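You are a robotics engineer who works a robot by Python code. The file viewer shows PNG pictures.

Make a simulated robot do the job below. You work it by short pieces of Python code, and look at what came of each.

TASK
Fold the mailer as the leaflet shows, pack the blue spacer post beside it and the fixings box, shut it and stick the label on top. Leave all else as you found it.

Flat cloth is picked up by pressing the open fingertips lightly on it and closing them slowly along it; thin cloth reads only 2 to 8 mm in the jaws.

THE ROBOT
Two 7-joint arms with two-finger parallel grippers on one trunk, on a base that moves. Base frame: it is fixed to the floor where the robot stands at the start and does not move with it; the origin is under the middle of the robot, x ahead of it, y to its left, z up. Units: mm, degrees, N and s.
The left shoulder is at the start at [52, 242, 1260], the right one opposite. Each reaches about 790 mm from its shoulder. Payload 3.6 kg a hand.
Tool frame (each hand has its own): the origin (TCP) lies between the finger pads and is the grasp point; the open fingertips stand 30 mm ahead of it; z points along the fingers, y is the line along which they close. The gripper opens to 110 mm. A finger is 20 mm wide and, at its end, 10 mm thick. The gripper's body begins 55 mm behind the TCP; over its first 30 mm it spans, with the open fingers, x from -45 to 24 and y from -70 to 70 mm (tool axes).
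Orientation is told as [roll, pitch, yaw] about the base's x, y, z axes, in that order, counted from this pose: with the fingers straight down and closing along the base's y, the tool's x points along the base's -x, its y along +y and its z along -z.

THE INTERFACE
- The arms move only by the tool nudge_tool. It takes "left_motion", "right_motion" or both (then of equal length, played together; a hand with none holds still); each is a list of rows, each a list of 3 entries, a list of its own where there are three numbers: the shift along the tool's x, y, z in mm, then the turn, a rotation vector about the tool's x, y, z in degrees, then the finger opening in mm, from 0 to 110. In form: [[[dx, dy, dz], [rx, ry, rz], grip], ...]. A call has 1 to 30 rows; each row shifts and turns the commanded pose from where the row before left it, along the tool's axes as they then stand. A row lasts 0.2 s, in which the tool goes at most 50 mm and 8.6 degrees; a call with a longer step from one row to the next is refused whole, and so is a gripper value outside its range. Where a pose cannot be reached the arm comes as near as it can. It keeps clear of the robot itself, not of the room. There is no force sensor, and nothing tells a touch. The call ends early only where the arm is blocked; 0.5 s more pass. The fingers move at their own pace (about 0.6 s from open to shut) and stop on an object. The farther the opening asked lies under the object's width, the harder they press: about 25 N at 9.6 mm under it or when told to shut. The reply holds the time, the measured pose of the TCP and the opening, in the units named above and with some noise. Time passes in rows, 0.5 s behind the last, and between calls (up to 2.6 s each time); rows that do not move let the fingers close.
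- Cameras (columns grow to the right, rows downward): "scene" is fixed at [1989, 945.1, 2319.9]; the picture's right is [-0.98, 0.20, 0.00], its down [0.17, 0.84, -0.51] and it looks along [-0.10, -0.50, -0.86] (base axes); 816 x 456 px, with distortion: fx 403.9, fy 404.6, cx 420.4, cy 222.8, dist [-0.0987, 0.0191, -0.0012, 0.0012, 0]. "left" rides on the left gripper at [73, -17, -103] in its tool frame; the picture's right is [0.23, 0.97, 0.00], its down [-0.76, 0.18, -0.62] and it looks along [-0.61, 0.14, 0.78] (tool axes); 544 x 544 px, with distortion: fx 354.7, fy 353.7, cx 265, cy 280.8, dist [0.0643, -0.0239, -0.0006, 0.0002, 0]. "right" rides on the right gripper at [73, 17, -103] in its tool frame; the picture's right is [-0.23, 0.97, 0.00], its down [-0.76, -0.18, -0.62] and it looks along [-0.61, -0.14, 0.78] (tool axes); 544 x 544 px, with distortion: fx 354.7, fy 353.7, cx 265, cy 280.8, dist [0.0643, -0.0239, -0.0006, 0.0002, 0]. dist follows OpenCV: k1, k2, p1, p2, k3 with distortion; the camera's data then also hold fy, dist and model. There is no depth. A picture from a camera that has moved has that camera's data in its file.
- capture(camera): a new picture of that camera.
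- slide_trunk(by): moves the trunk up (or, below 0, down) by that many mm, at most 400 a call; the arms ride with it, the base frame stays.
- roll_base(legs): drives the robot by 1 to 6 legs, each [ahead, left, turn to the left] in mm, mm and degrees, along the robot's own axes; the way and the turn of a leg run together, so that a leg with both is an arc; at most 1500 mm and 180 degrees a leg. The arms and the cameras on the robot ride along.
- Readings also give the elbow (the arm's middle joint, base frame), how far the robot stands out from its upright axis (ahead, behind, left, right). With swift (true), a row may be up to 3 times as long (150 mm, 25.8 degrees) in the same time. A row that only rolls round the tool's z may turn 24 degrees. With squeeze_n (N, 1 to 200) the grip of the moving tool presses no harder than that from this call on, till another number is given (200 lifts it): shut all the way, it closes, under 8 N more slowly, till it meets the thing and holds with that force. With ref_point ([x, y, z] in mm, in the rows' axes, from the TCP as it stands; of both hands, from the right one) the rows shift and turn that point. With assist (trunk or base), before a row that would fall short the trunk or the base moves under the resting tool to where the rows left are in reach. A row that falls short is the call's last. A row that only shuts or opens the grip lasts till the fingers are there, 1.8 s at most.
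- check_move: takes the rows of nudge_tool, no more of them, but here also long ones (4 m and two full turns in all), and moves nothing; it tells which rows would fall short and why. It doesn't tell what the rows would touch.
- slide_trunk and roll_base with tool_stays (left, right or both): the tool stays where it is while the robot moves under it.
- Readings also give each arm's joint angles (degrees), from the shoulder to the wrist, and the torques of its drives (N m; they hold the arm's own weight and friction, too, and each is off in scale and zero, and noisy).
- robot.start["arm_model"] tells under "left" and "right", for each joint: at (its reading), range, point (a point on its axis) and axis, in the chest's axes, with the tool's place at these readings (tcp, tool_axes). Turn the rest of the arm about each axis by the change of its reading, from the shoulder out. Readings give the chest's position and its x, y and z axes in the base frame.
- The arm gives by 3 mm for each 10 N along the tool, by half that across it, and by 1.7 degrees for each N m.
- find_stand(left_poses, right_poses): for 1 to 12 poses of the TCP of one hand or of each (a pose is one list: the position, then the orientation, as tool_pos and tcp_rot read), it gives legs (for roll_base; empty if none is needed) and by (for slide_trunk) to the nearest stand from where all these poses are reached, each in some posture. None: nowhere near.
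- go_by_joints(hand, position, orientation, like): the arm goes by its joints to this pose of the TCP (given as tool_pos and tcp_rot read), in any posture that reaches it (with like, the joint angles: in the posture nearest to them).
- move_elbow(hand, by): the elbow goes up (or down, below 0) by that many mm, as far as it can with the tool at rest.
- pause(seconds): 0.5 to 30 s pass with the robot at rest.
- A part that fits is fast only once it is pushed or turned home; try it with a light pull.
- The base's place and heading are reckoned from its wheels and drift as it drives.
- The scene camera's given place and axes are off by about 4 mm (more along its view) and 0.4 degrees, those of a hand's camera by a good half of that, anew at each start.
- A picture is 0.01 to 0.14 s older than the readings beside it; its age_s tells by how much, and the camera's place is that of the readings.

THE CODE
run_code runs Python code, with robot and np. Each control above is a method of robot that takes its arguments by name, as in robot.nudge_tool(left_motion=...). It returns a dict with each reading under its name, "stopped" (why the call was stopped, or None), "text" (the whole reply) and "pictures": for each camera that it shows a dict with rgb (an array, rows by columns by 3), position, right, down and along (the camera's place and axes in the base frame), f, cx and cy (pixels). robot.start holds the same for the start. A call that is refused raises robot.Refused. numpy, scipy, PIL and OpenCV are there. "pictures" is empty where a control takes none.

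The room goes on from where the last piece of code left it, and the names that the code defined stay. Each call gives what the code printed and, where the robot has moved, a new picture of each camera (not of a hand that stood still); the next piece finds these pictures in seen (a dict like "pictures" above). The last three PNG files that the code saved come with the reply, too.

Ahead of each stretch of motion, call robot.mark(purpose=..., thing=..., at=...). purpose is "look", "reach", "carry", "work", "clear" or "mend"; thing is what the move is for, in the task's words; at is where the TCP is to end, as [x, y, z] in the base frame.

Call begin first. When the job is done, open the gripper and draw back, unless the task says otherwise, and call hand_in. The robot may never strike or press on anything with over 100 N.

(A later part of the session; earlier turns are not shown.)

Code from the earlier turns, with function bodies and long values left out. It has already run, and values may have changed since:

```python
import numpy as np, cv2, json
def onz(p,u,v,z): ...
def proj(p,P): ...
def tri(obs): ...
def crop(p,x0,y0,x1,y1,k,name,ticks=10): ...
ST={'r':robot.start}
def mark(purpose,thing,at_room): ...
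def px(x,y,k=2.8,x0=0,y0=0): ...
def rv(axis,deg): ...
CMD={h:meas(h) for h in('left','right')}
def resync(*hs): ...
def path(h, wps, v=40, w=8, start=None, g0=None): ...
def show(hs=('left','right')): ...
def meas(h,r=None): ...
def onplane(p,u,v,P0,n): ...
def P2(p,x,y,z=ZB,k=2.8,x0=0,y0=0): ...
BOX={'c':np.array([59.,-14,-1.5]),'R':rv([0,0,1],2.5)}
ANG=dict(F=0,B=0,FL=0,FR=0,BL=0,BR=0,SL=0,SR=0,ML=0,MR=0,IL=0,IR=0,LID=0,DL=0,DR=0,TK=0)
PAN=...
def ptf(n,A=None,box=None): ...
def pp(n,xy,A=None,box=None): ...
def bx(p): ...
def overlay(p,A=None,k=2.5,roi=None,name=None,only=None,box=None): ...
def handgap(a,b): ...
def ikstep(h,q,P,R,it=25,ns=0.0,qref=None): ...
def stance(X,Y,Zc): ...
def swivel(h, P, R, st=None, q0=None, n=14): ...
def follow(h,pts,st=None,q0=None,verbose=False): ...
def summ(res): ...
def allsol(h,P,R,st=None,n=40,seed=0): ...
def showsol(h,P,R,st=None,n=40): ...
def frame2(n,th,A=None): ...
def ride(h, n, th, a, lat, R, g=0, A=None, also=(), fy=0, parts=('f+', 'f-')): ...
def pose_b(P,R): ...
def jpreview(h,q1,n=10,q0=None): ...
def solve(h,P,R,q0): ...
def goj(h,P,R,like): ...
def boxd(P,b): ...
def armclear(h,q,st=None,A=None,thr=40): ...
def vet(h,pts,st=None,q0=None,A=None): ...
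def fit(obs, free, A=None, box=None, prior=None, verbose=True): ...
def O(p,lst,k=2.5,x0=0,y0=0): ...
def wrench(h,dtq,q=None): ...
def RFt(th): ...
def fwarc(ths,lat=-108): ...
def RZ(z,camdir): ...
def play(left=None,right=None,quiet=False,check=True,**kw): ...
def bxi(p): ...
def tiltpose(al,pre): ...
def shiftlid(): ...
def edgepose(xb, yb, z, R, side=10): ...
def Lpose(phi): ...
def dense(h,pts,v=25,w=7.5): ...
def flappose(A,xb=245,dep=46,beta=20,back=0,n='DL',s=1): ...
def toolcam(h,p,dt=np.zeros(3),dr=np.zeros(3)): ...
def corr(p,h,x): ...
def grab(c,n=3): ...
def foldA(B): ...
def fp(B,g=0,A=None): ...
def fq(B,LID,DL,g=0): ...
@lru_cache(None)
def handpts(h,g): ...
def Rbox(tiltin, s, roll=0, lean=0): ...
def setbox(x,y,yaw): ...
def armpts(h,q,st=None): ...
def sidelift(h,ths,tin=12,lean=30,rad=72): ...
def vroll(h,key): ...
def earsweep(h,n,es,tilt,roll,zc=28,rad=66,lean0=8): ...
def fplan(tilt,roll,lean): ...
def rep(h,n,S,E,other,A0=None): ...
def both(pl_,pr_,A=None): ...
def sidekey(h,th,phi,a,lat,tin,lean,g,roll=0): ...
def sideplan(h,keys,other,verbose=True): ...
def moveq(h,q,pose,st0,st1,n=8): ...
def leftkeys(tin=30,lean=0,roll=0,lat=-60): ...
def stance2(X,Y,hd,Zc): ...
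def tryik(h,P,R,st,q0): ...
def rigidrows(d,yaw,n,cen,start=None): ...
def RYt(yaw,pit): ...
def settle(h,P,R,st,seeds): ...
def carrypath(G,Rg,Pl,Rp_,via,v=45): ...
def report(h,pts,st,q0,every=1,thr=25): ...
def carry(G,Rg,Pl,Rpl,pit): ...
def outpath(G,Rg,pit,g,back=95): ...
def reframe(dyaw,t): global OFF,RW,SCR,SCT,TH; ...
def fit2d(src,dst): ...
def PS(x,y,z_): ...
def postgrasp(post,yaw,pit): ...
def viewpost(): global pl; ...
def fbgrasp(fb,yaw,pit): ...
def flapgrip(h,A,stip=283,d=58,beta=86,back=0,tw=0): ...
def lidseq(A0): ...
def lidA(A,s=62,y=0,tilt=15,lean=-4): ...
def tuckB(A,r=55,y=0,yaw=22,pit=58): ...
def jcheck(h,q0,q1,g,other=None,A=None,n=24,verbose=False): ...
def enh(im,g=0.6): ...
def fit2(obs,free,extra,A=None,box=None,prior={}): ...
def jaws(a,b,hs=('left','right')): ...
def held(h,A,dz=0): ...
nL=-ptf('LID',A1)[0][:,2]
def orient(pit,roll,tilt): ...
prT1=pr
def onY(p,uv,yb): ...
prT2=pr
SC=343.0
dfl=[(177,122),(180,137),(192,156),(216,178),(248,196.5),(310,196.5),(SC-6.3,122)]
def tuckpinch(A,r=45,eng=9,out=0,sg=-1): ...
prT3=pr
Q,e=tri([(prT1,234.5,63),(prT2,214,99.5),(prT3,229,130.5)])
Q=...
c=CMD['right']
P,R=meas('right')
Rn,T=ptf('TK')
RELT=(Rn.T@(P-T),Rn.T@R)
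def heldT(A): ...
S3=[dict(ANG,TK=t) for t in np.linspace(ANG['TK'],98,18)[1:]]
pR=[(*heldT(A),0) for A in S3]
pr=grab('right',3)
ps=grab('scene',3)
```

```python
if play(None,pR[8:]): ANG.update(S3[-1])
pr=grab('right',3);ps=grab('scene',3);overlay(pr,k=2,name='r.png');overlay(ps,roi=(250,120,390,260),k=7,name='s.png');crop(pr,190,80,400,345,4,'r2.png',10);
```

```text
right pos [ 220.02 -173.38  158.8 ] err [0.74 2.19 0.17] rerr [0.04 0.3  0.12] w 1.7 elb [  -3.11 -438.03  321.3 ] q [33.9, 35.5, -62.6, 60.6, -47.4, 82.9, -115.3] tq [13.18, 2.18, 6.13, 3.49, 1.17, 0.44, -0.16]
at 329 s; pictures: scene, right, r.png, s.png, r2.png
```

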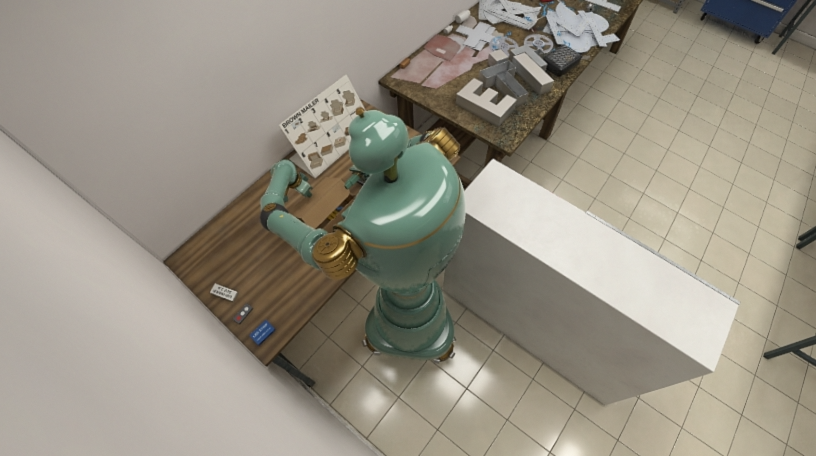

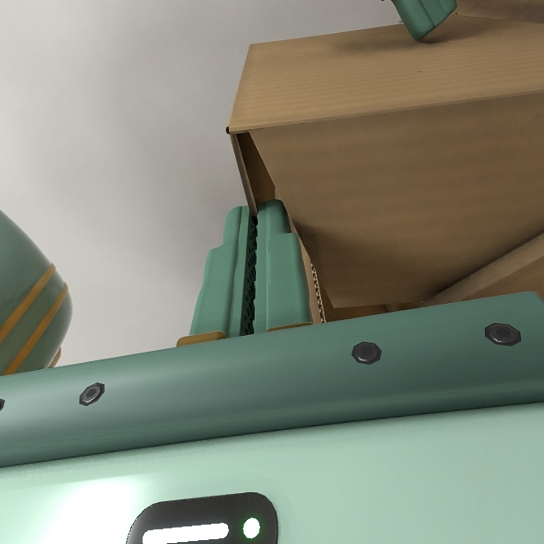

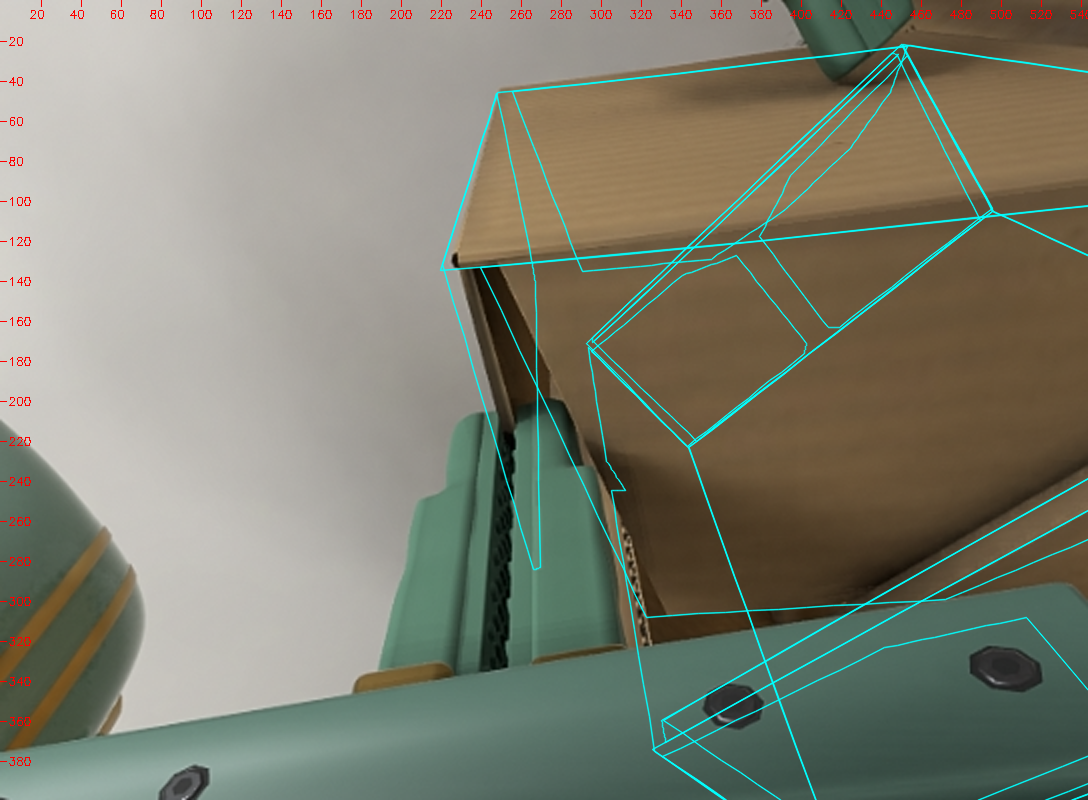

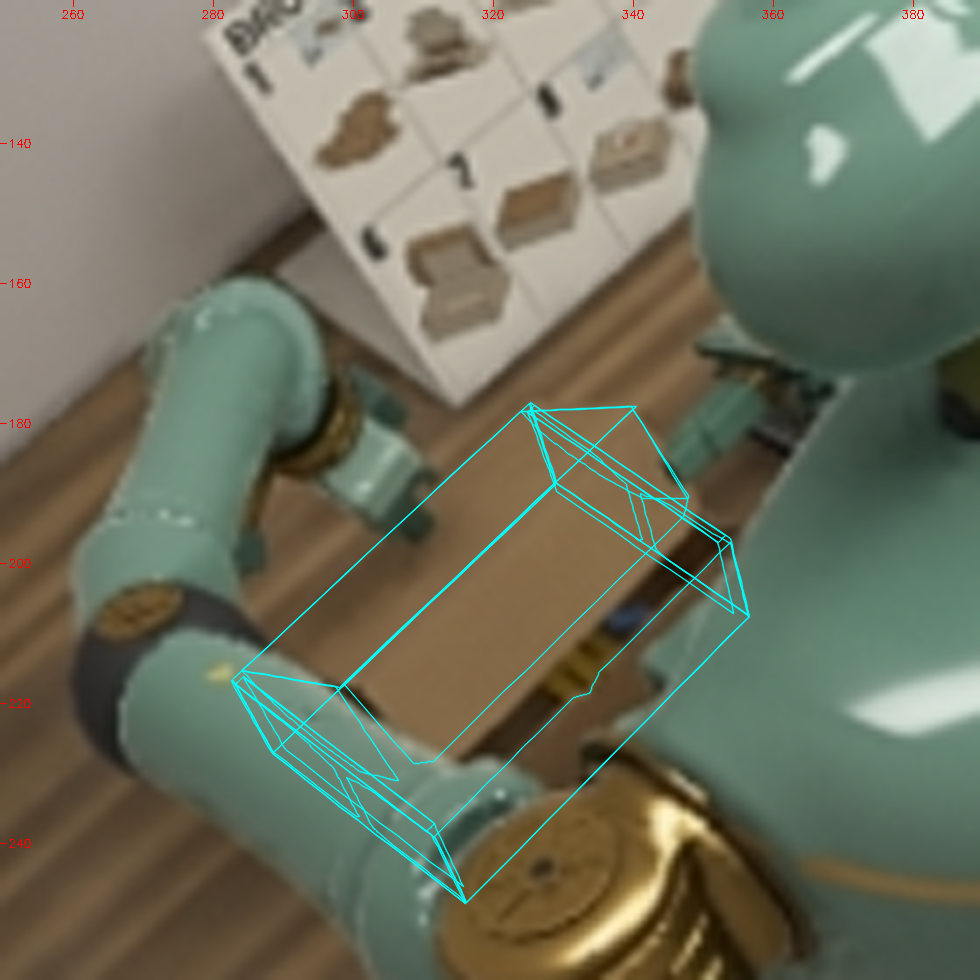

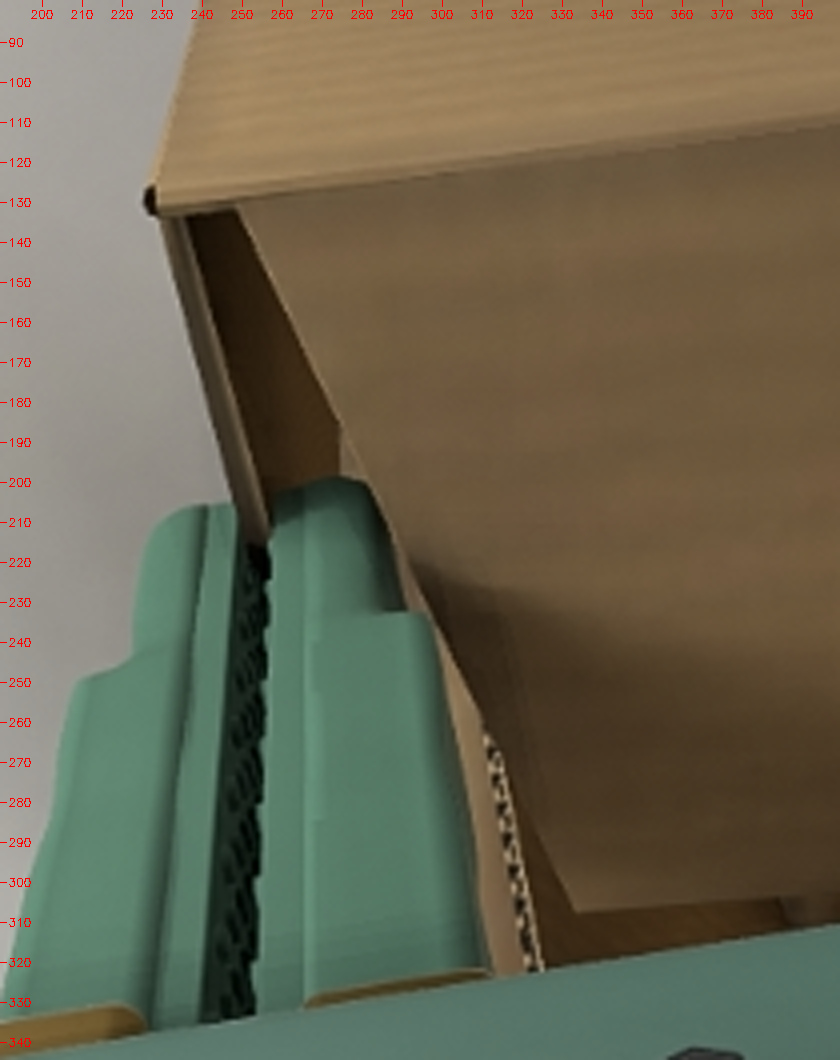

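```python
prT4=pr;pr=grab('right',6);pl=grab('left',4)
P,R=meas('right');print(P,R,pr['position'])
for uv in((312.5,266),(318,294),(323.5,321)): print('wall',bxi(onz(pr,*uv,85.8)).round(1))
print('side wall inner/outer',[bxi(onz(pr,*uv,90)).round(1) for uv in((430,297),(544,232),(470,297),(544,254))])
Rn,T=ptf('LID')
for nm,uv,yb in(('lid near',(228.5,130),-122),('lid far',(250,44.5),122),('lid edge',(544,91),-122),('flap start',(248.5,131),-123),('flap corner',(333.5,307),-125),('tuck end',(251,208),-118)):
    Q=onY(pr,uv,yb);print(nm,bxi(Q).round(1),(Rn.T@(Q-T)).round(1),(R.T@(Q-P)).round(1))
for uv in((274.7,188),(274.7,196)):
    Q=onplane(pr,*uv,P,R[:,1]);print('tip line on jaw plane',(R.T@(Q-P)).round(1))
print('hinge L cam',[bxi(P2(pl,*uv,88.5,1)).round(1) for uv in((452,0),(311,250))])
crop(pr,380,0,544,110,6,'r.png',10);overlay(pl,k=2,name='l.png',only=['LID']);
```

```text
[ 220.02 -173.38  158.8 ] [[ 0.53  0.85 -0.01]
 [ 0.    0.01  1.  ]
 [ 0.85 -0.53 -0.  ]] [ 276.54 -276.49  209.56]
wall [-84.6 -41.8  87. ]
wall [-84.2 -71.6  87. ]
wall [-83.9 -95.4  87. ]
side wall inner/outer [array([ -27.8, -123.9,   91.2]), array([  16.4, -124. ,   91.2]), array([ -15.3, -134. ,   91.2]), array([  11.4, -132.9,   91.2])]
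lid near [ -37.4 -122.   196. ] [ 340.1 -122.    -1.1] [43.5  1.5 12.9]
lid far [-38.5 122.  196.3] [341.1 122.   -0.7] [ 43.   -0.  256.9]
lid edge [  33.9 -122.   138.1] [ 248.3 -122.    -3. ] [32.7 92.7 13. ]
flap start [ -33.  -123.   191.5] [ 333.8 -123.    -0.6] [42.1  7.6 11.9]
flap corner [ -59.5 -125.   116.1] [ 305.3 -125.    74. ] [-35.7  25.6   9.8]
tuck end [ -53.2 -118.   171.5] [ 336.3 -118.    27.7] [14.4  1.2 16.8]
tip line on jaw plane [-50.8  -0.  179.9]
tip line on jaw plane [-48.9  -0.  160.4]
hinge L cam [array([88.4, 75.5, 89.7]), array([ 84.7, -53.6,  89.7])]
at 329 s; pictures: r.png, l.png
```

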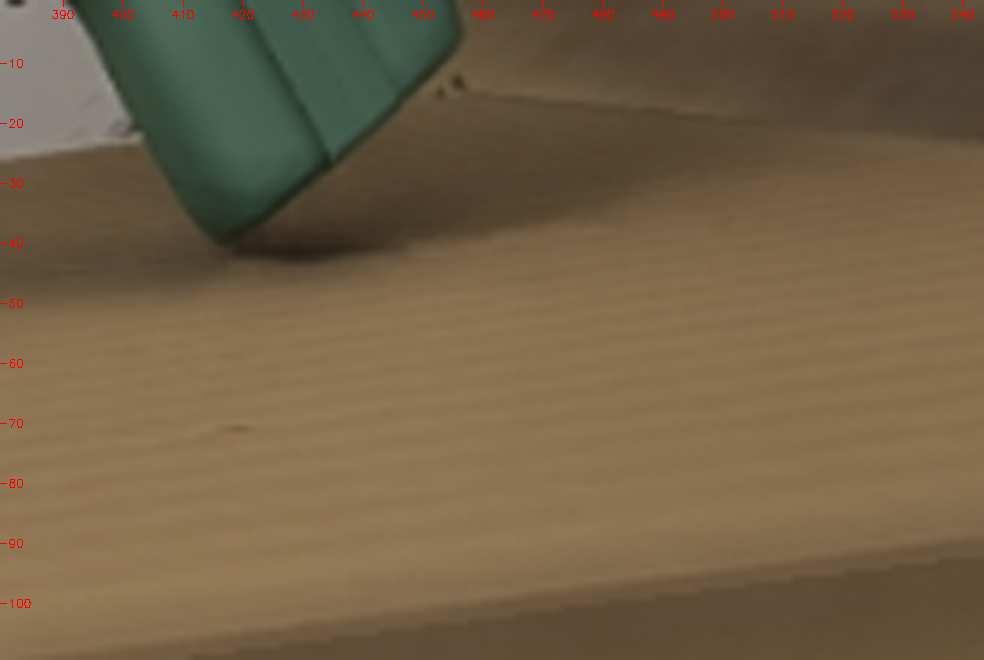

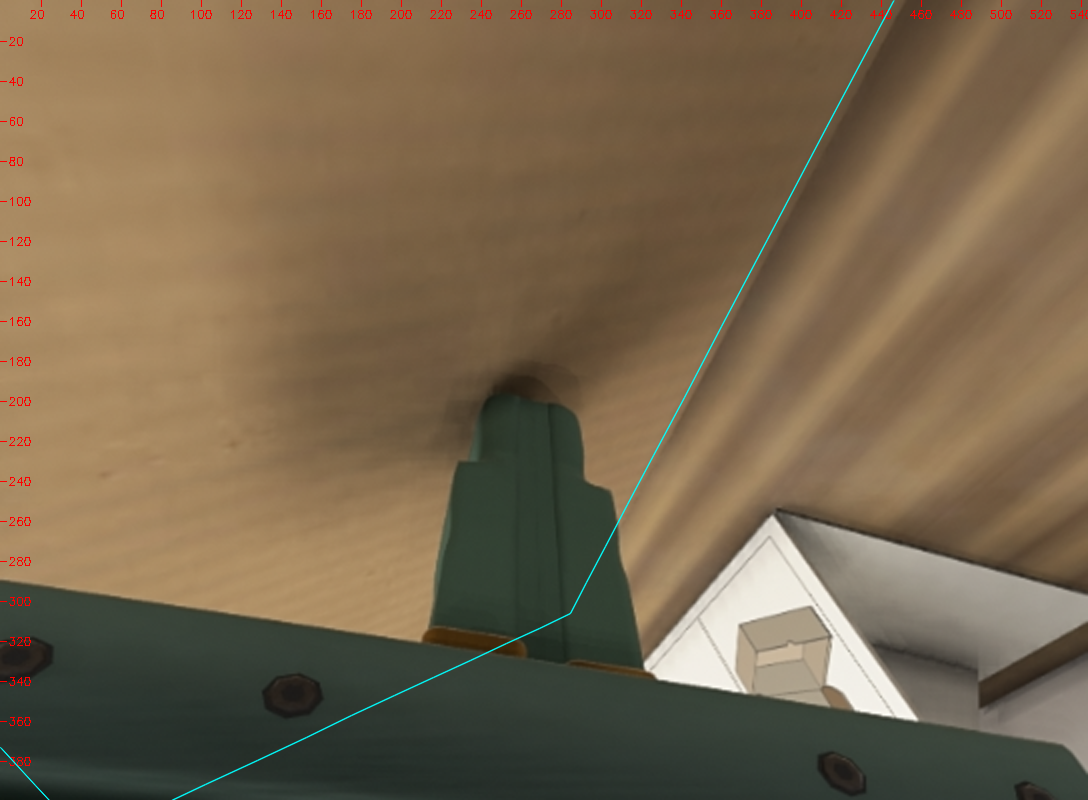

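```python
resync('left','right');P0,R0_=meas('right');PL0,RL0=meas('left')
Yb=BOX['R'][:,1];Cc=P0+43.3*R0_[:,0];Hh=bx([90,0,89]);HhL=bx([87,0,89])
def rgt(dtau,dl):
    Ra=rv(Yb,-dtau);P=Cc+Ra@(P0-Cc);R=Ra@R0_;Rb=rv(Yb,-dl);return Hh+Rb@(P-Hh),Rb@R
def lft(dl,extra=0):
    tp=PL0+30*RL0[:,2]-10*RL0[:,1]*np.sign(RL0[0,1]);Rb=rv(Yb,-dl);n_=Rb@nL;return PL0+(HhL+Rb@(tp-HhL)-tp)-extra*n_,RL0
for dtau,dl in((0,0),(3.5,0),(3.5,6),(3.5,11),(3.5,13),(3.5,15),(3.5,17),(3.5,18)):
    P,R=rgt(dtau,dl);print(dtau,dl,'tip',bxi(P-32.7*R[:,0])[[0,2]].round(1),'finger',bxi(P-10*R[:,0]+16*R[:,1])[[0,2]].round(1),lft(dl)[0].round(1))
seq=[(1.5,0.7),(2.8,2.2),(3.5,4.5),(3.5,7),(3.5,9.5),(3.5,11.3)]
pR=[(*rgt(*s),0) for s in seq];pL=[(*lft(s[1]),0) for s in seq]
mark('work','lid of the mailer',rgt(3.5,17)[0])
play(pL,pR)
pr=grab('right',4);ps=grab('scene',6);crop(pr,190,80,460,345,3.5,'r2.png',10);crop(ps,280,160,370,250,11,'s.png',10);
```

```text
0 0 tip [-79.5 132.4] finger [-53.8 143. ] [330.7 -27.5 161.6]
3.5 0 tip [-75.5 130. ] finger [-50.5 142.2] [330.7 -27.5 161.6]
3.5 6 tip [-78.8 112.5] finger [-55.3 127.2] [326.2 -27.6 156.3]
3.5 11 tip [-80.3  97.7] finger [-58.1 114.4] [322.9 -27.6 151.5]
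3.5 13 tip [-80.5  91.7] finger [-58.9 109.2] [321.7 -27.6 149.5]
3.5 15 tip [-80.4  85.8] finger [-59.5 104. ] [320.6 -27.6 147.5]
3.5 17 tip [-80.2  79.8] finger [-59.9  98.8] [319.5 -27.7 145.4]
3.5 18 tip [-80.   76.9] finger [-60.1  96.2] [319.  -27.7 144.4]
left pos [320.81 -27.35 152.3 ] err [-1.92  0.27  1.09] rerr [0. 0. 0.] w 0.0 elb [134.7  208.91 442.3 ] q [74.4, 5.5, -101.1, 52.5, 116.4, -70.8, -25.5] tq [15.92, -2.27, 4.84, 1.04, 0.58, 0.32, -0.02]
right pos [ 211.08 -174.23  127.  ] err [-0.47 -0.76  0.23] rerr [ 0.09  0.   -0.12] w 1.7 elb [  -2.4  -420.18  308.8 ] q [32.2, 31.2, -61.4, 52.2, -51.0, 88.3, -135.9] tq [11.95, 2.16, 5.09, 3.31, 0.81, 0.58, -0.2]
at 331 s; pictures: scene, right, left, r2.png, s.png
```

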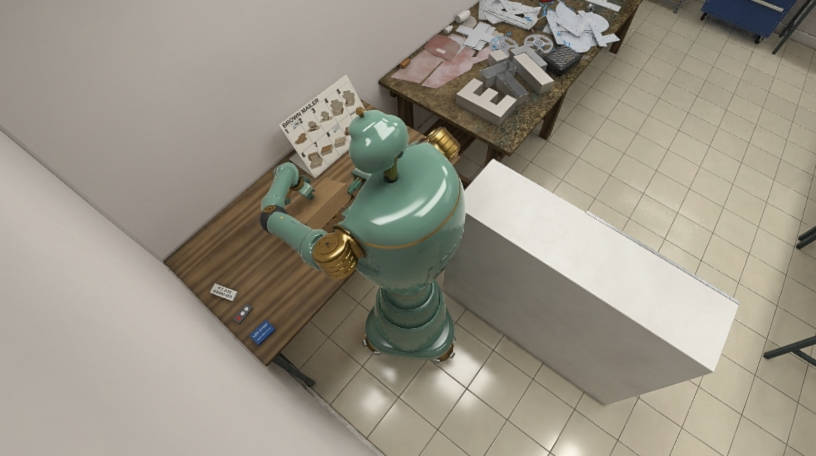

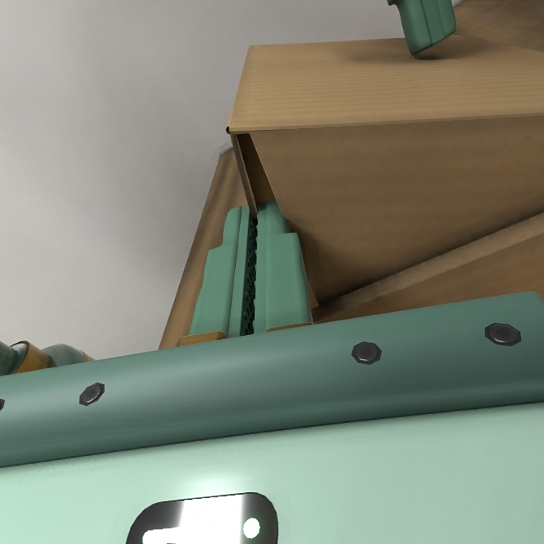

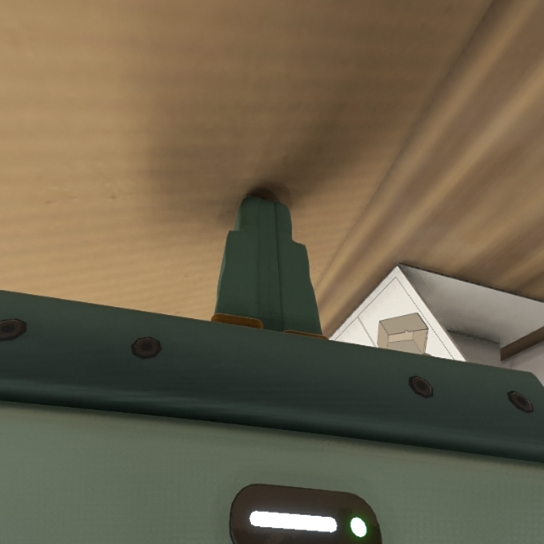

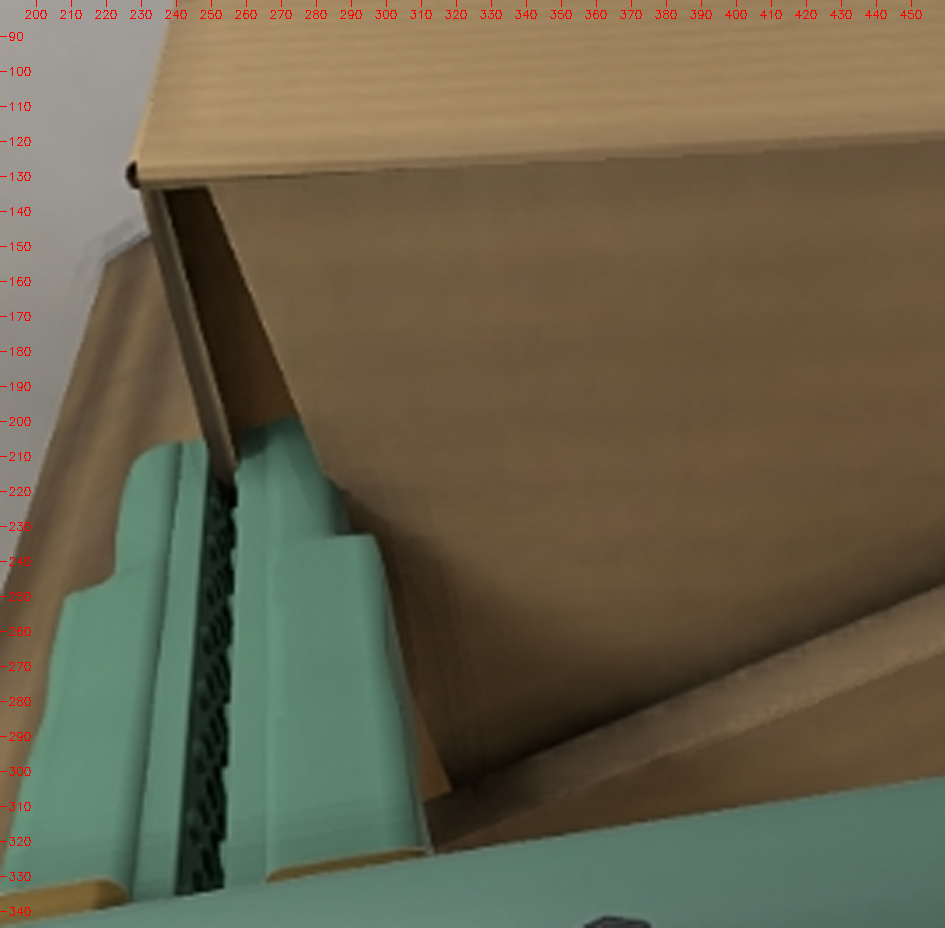

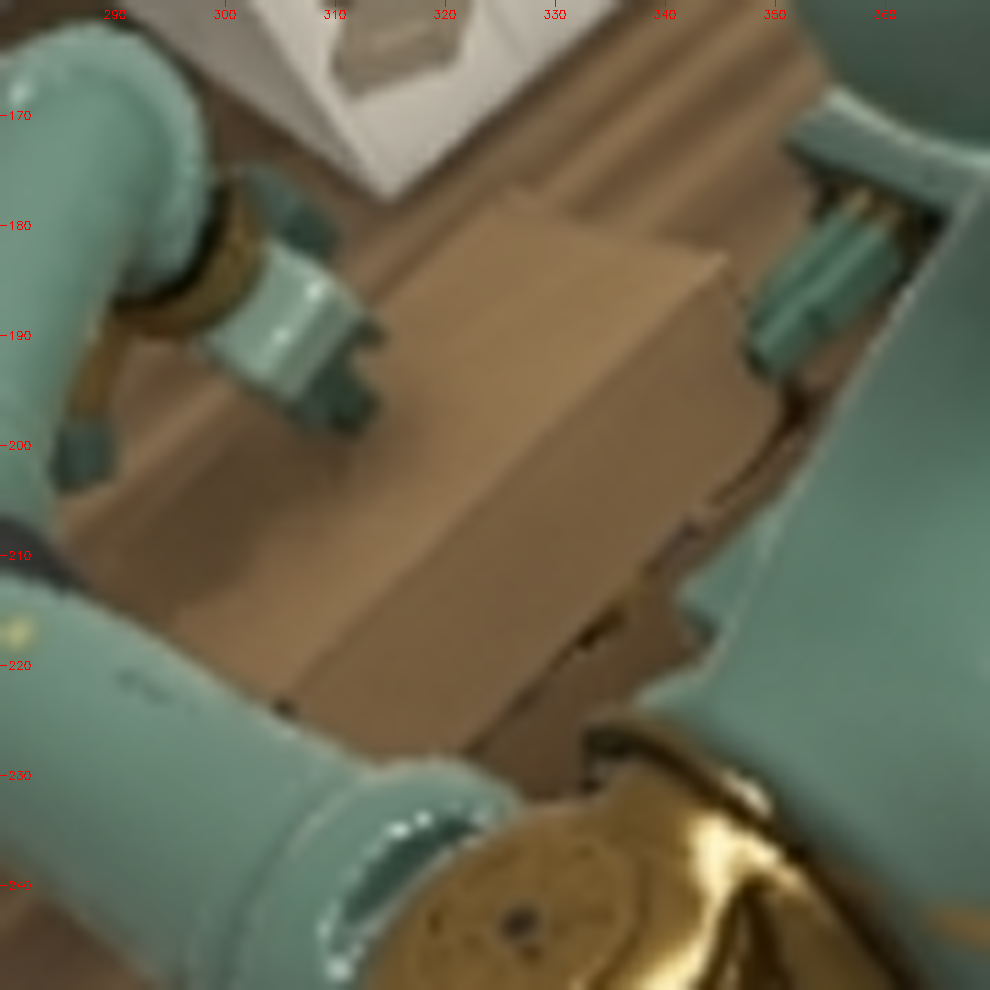

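```python
tqa=np.array(ST['r']['right_joint torques'])
seq=[(3.5,13),(3.5,14.5),(3.5,16)]
pR=[(*rgt(*s),0) for s in seq];pL=[(*lft(s[1]),0) for s in seq]
play(pL,pR)
print(wrench('right',tqa-np.array(ST['r']['right_joint torques'])))
pr=grab('right',4);ps0=ps;ps=grab('scene',8);crop(pr,190,80,460,345,3.5,'r2.png',10);crop(ps,300,175,365,240,15,'s.png',10);
```

```text
left pos [317.63 -28.88 146.  ] err [-2.41 -1.24 -0.47] rerr [-0.1 -0.  -0.1] w 0.0 elb [133.62 205.67 439.5 ] q [73.9, 5.7, -101.3, 53.0, 115.6, -70.1, -25.3] tq [15.77, -0.64, 4.34, 1.13, 0.38, -0.01, -0.04]
right pos [ 209.67 -174.38  112.9 ] err [ 0.78 -0.88 -0.59] rerr [0.16 0.   0.07] w 1.7 elb [  -4.94 -406.66  305.1 ] q [32.2, 28.8, -61.5, 47.1, -52.5, 91.4, -144.0] tq [12.65, 3.58, 4.79, 2.56, 0.84, 0.45, -0.05]
[-0.73  2.11  0.45]
at 332 s; pictures: scene, right, left, r2.png, s.png
```

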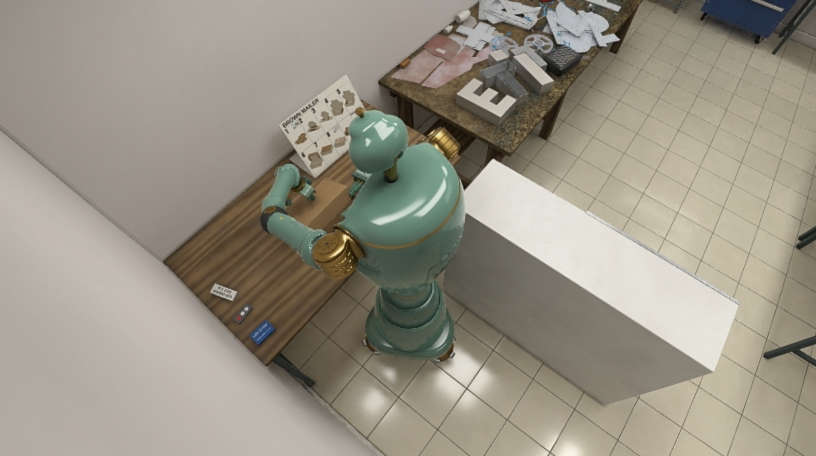

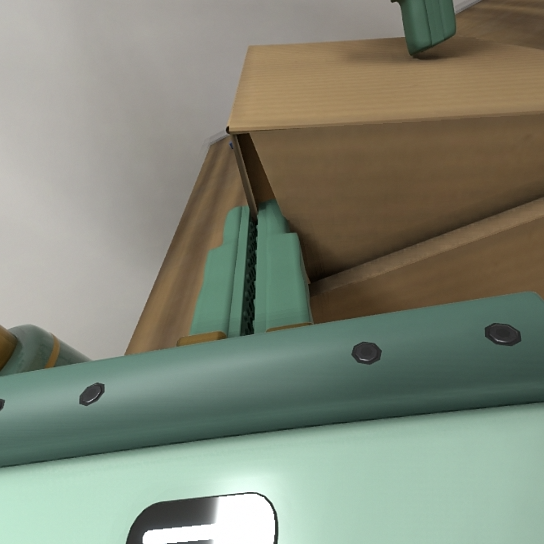

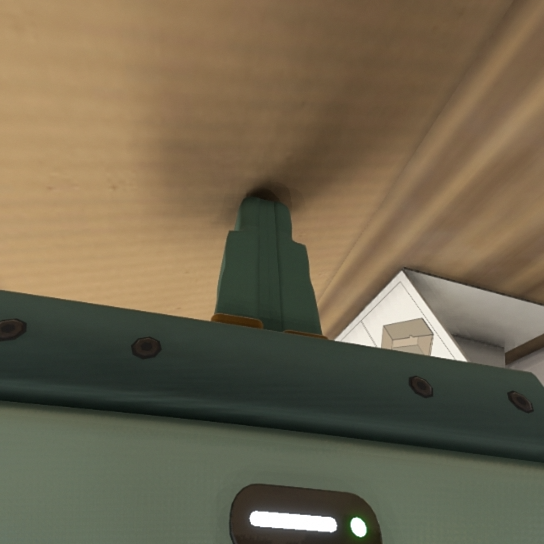

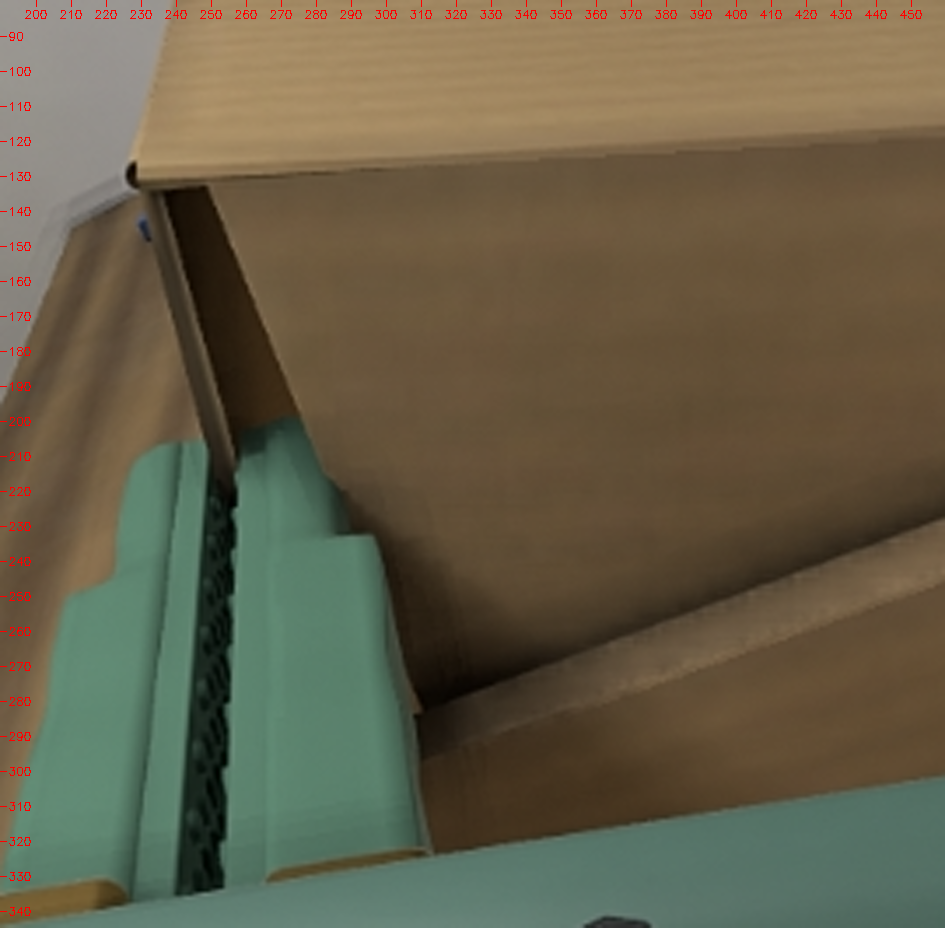

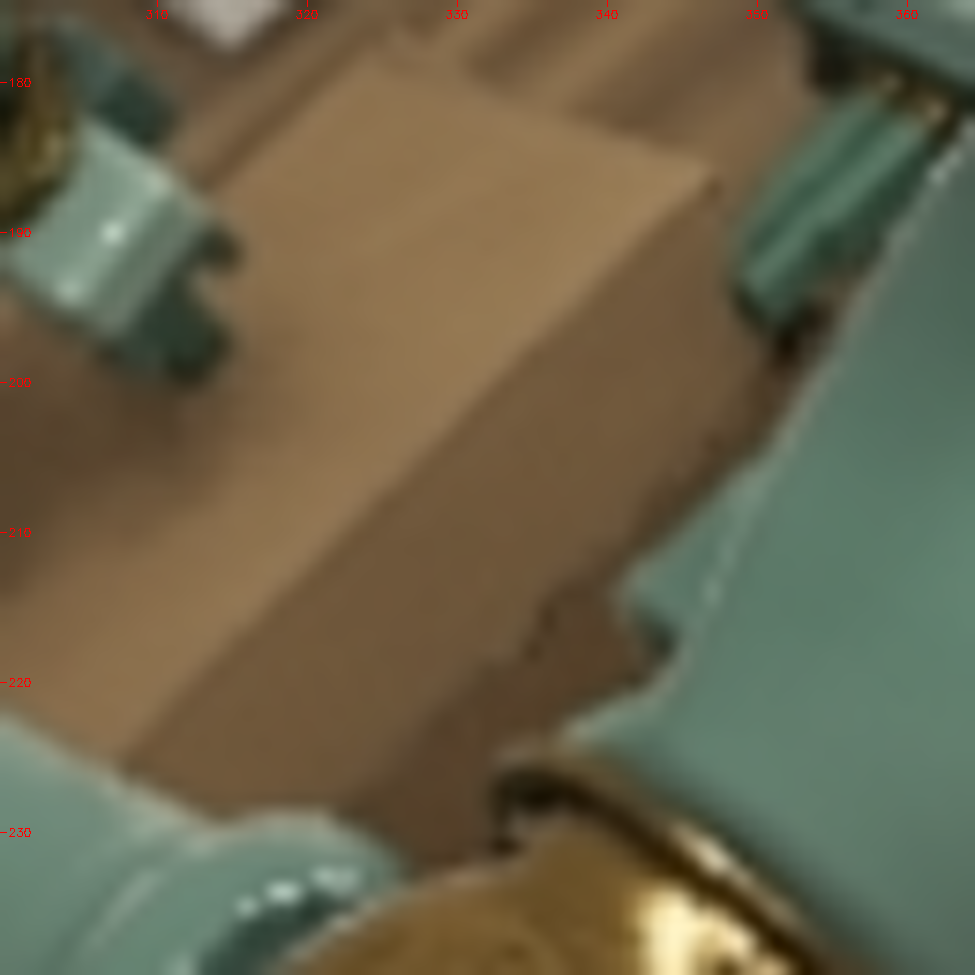

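```python
seq=[(3.5,17.2,1.2),(3.5,18.2,2.6)]
pR=[(*rgt(*s[:2]),0) for s in seq];pL=[(*lft(s[1],s[2]),0) for s in seq]
ok=play(pL,pR,quiet=True)
c=CMD['right']
mark('clear','tuck flap of the mailer lid',c[0]-45*c[1][:,2])
pR=[(c[0]-1.2*c[1][:,1],c[1],0),(c[0]-2.6*c[1][:,1],c[1],7),(c[0]-2.6*c[1][:,1],c[1],7)]
for d,up in((6,0),(16,0),(30,2),(48,8)): pR.append((c[0]-2.6*c[1][:,1]-d*c[1][:,2]+[0,0,up],c[1],7))
if ok: play(None,pR,squeeze_n=200)
show(['left'])
pr=grab('right',4);ps=grab('scene',6);crop(pr,150,0,544,345,2.7,'r2.png',20);crop(ps,280,160,370,250,11,'s.png',10);
```

```text
right pos [ 206.73 -218.62  115.4 ] err [ 0.81  2.91 -0.25] rerr [-0.01 -0.   -0.21] w 8.1 elb [  -3.68 -422.88  312.6 ] q [32.7, 32.0, -61.7, 43.9, -54.1, 98.8, -150.4] tq [10.9, 5.82, 4.41, 2.68, 0.77, 0.72, 0.02]
left pos [314.49 -29.42 141.3 ] err [-3.48 -1.75 -0.45] rerr [-0.1   0.09 -0.03] w 0.0 elb [134.04 205.71 438.3 ] q [73.2, 5.7, -101.3, 52.8, 115.2, -69.6, -25.6] tq [17.79, -1.17, 4.84, 0.71, 0.16, 0.23, -0.01]
at 335 s; pictures: scene, right, left, r2.png, s.png
```

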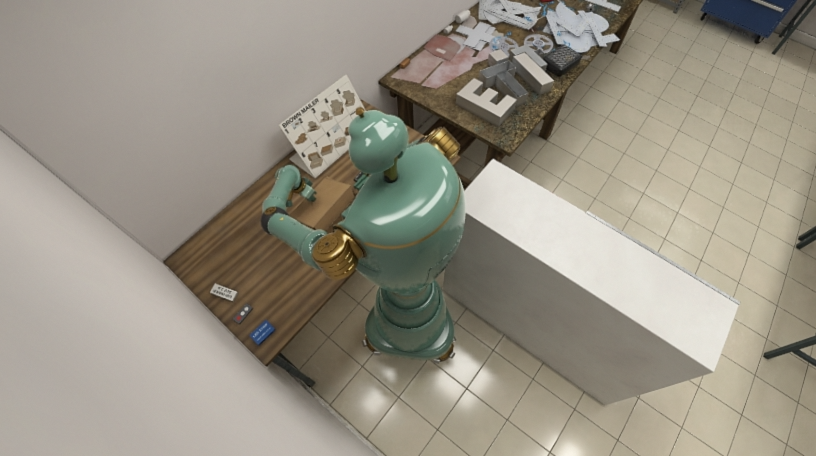

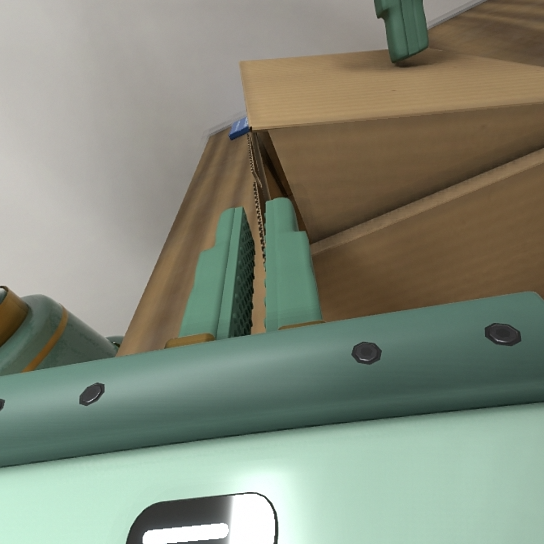

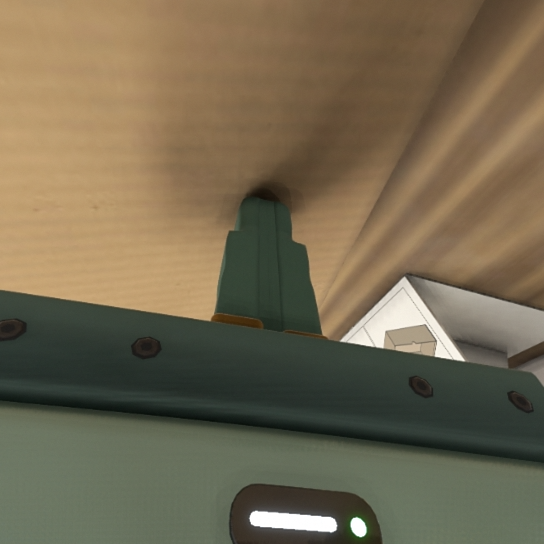

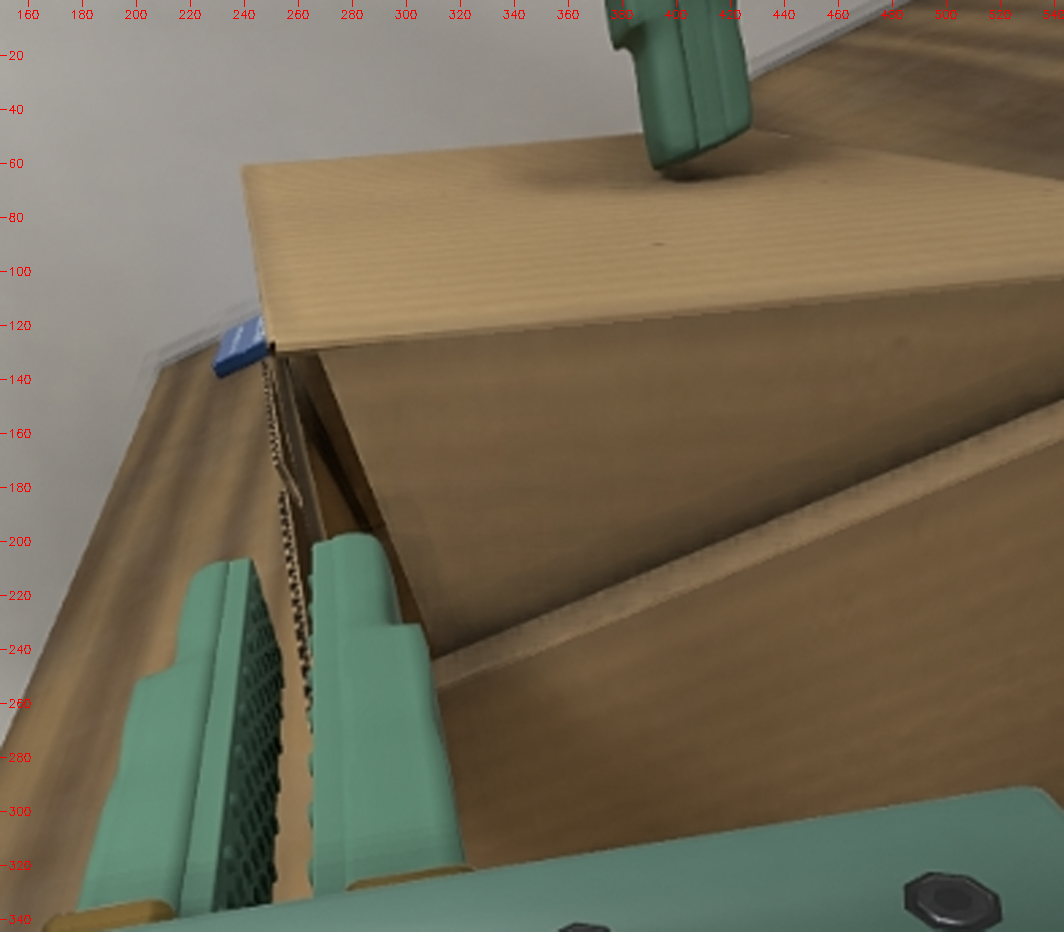

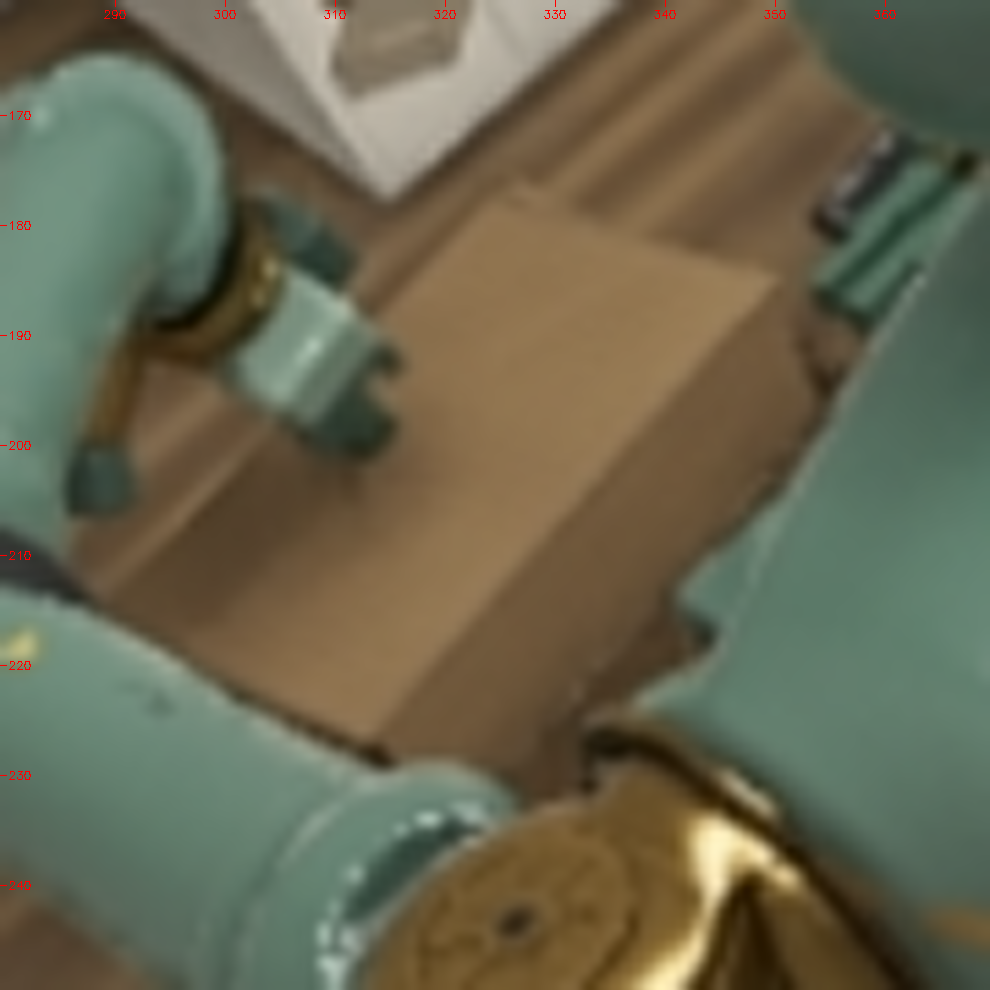

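```python
pl=grab('left',4)
def lineres(p,n,a,b,uv,A,bb):
    q=proj(p,np.linspace(pp(n,a,A,bb)[0],pp(n,b,A,bb)[0],60));d=np.linalg.norm(q-uv,axis=1);i=min(max(d.argmin(),1),58);t=q[i+1]-q[i-1];t/=np.linalg.norm(t);e=np.array(uv)-q[i];return t[0]*e[1]-t[1]*e[0]
LN=[(pl,'LID',(176,-122),(176,122),(485,0)),(pl,'LID',(176,-122),(176,122),(323,295)),
    (pr,'LID',(176,-122),(SC,-122),px(1060,277,2.7,150,0)),(pr,'LID',(176,-122),(176,122),px(1060,181,2.7,150,0)),
    (pr,'F',(-174,-130),(-174,130),px(268,380,2.7,150,0)),(pr,'F',(-174,-130),(-174,130),px(303,660,2.7,150,0)),
    (pr,'SR',(-87,-220),(87,-220),px(440,686,2.7,150,0)),(pr,'SR',(-87,-220),(87,-220),px(1060,424,2.7,150,0))]
obs=O(pr,[('LID',(SC,-122),(273,347)),('LID',(SC,122),(243,167))],2.7,150,0)
ANG.update(LID=68,TK=100,SR=88,SL=88)
A,b=fit2(obs,['x','y','yaw','LID','F','B','z'],lambda a,bb:np.array([lineres(*l,a,bb) for l in LN]),prior={'z':0.7,'B':0.7,'F':0.5})
overlay(pr,A,k=2,name='r.png',box=b,only=['LID','F','SR','B','TK','DR']);overlay(ps,A,roi=(270,150,380,260),k=9,name='s.png',box=b,only=['LID','F','SR','SL','B']);
```

```text
{'x': 273.9, 'y': -45.1, 'yaw': 4.8, 'LID': 70.2, 'F': 88.5, 'B': 89.5, 'z': 1.0} res [0.27 0.92] [ 0.42 -2.5  -0.8   0.77 -0.12 -0.02  1.46 -3.09]
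at 335 s; pictures: r.png, s.png
```

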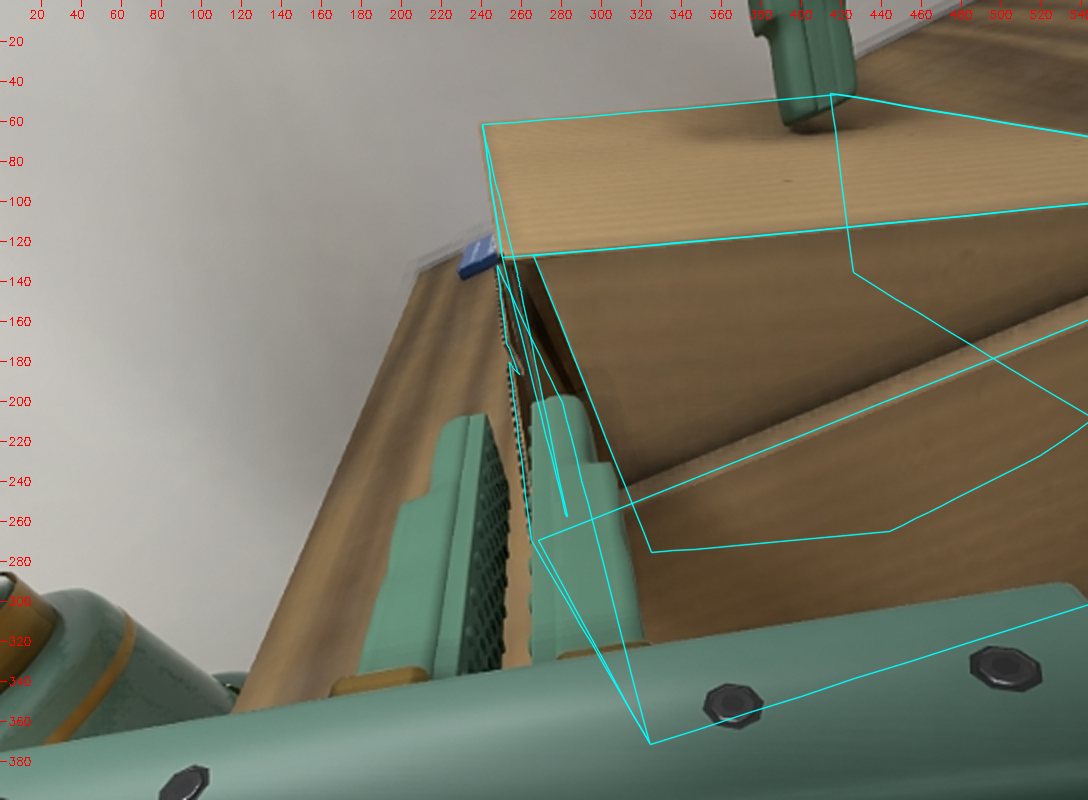

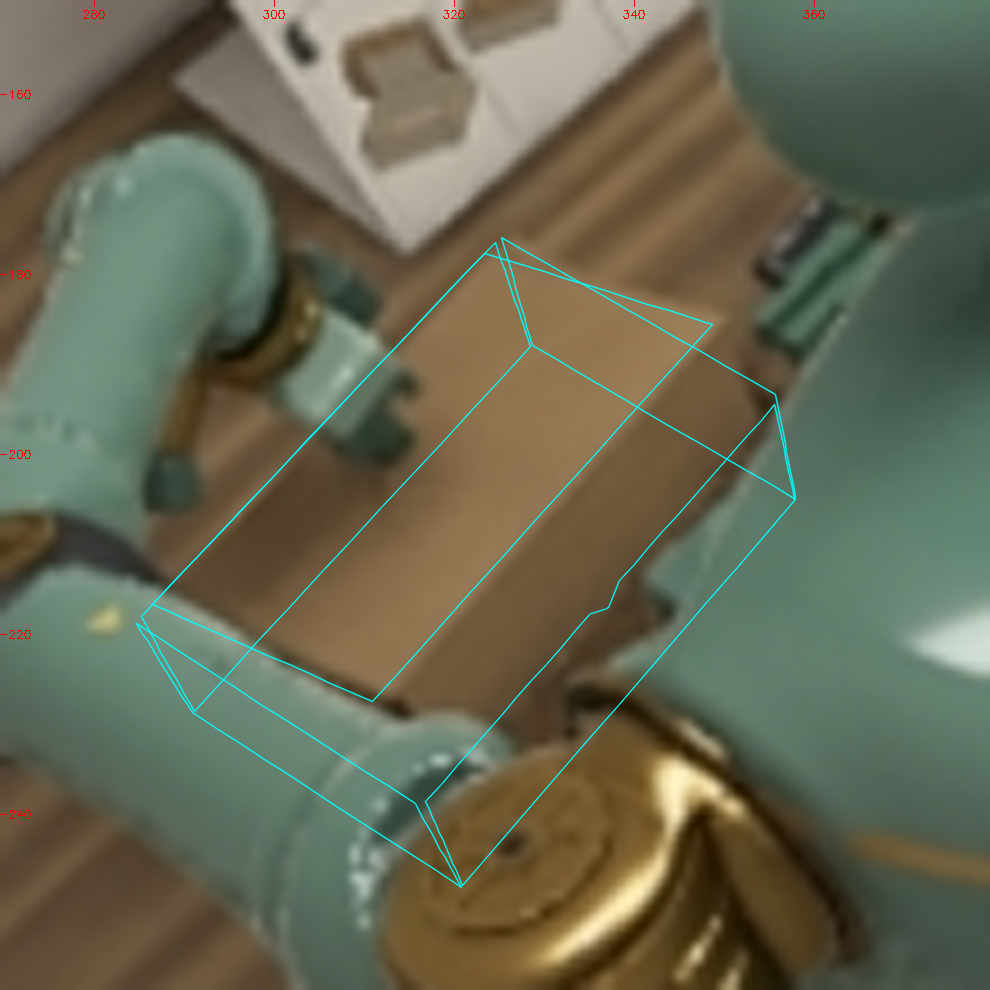

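```python
ANG.update(A);BOX.update(b);BOX['c'][2]=-0.5
resync('left');RL=CMD['left'][1]
def lpress(L,s=122,y=0): return ride('left','LID',L,s,y,RL,0,ANG)
n_=-ptf('LID')[0][:,2]
print(CMD['left'][0],lpress(70.2,50),lpress(70.2),lpress(90))
pL=path('left',[(lpress(70.2,90)+3*n_,RL,0),(lpress(70.2)+1*n_,RL,0)],v=22)+[(lpress(L),RL,0) for L in(72,75,78,81,84,86,88)]
print(vet('left',pL),min(handgap(x,(*CMD['right'],8)) for x in pL))
mark('work','lid of the mailer',lpress(91))
play(pL,None)
pr=grab('right',4);pl=grab('left',3);ps=grab('scene',4);A3=dict(ANG,LID=88,TK=91)
overlay(pr,A3,k=2,name='r.png',only=['LID','F','SR','B']);overlay(ps,A3,roi=(270,150,380,260),k=9,name='s.png',only=['LID','F','SR','SL','B']);
```

```text
[314.49 -29.42 141.3 ] [318.62 -33.65 140.48] [251.34 -39.3  165.47] [241.7  -40.11 122.67]
maxerr 0.0 margin 31 (j2) elbY 219..247 elbZ 437..462 qend [  74.   12. -108.   74.  104.  -62.   -9.] {} 134
left pos [243.55 -39.84 127.6 ] err [1.61 0.24 1.04] rerr [ 0.4   0.01 -0.4 ] w 0.0 elb [130.27 237.88 441.1 ] q [74.2, 11.2, -108.1, 74.1, 104.7, -61.8, -9.8] tq [14.29, -0.05, 4.01, 1.41, 0.23, 0.05, 0.01]
at 337 s; pictures: scene, left, r.png, s.png
```

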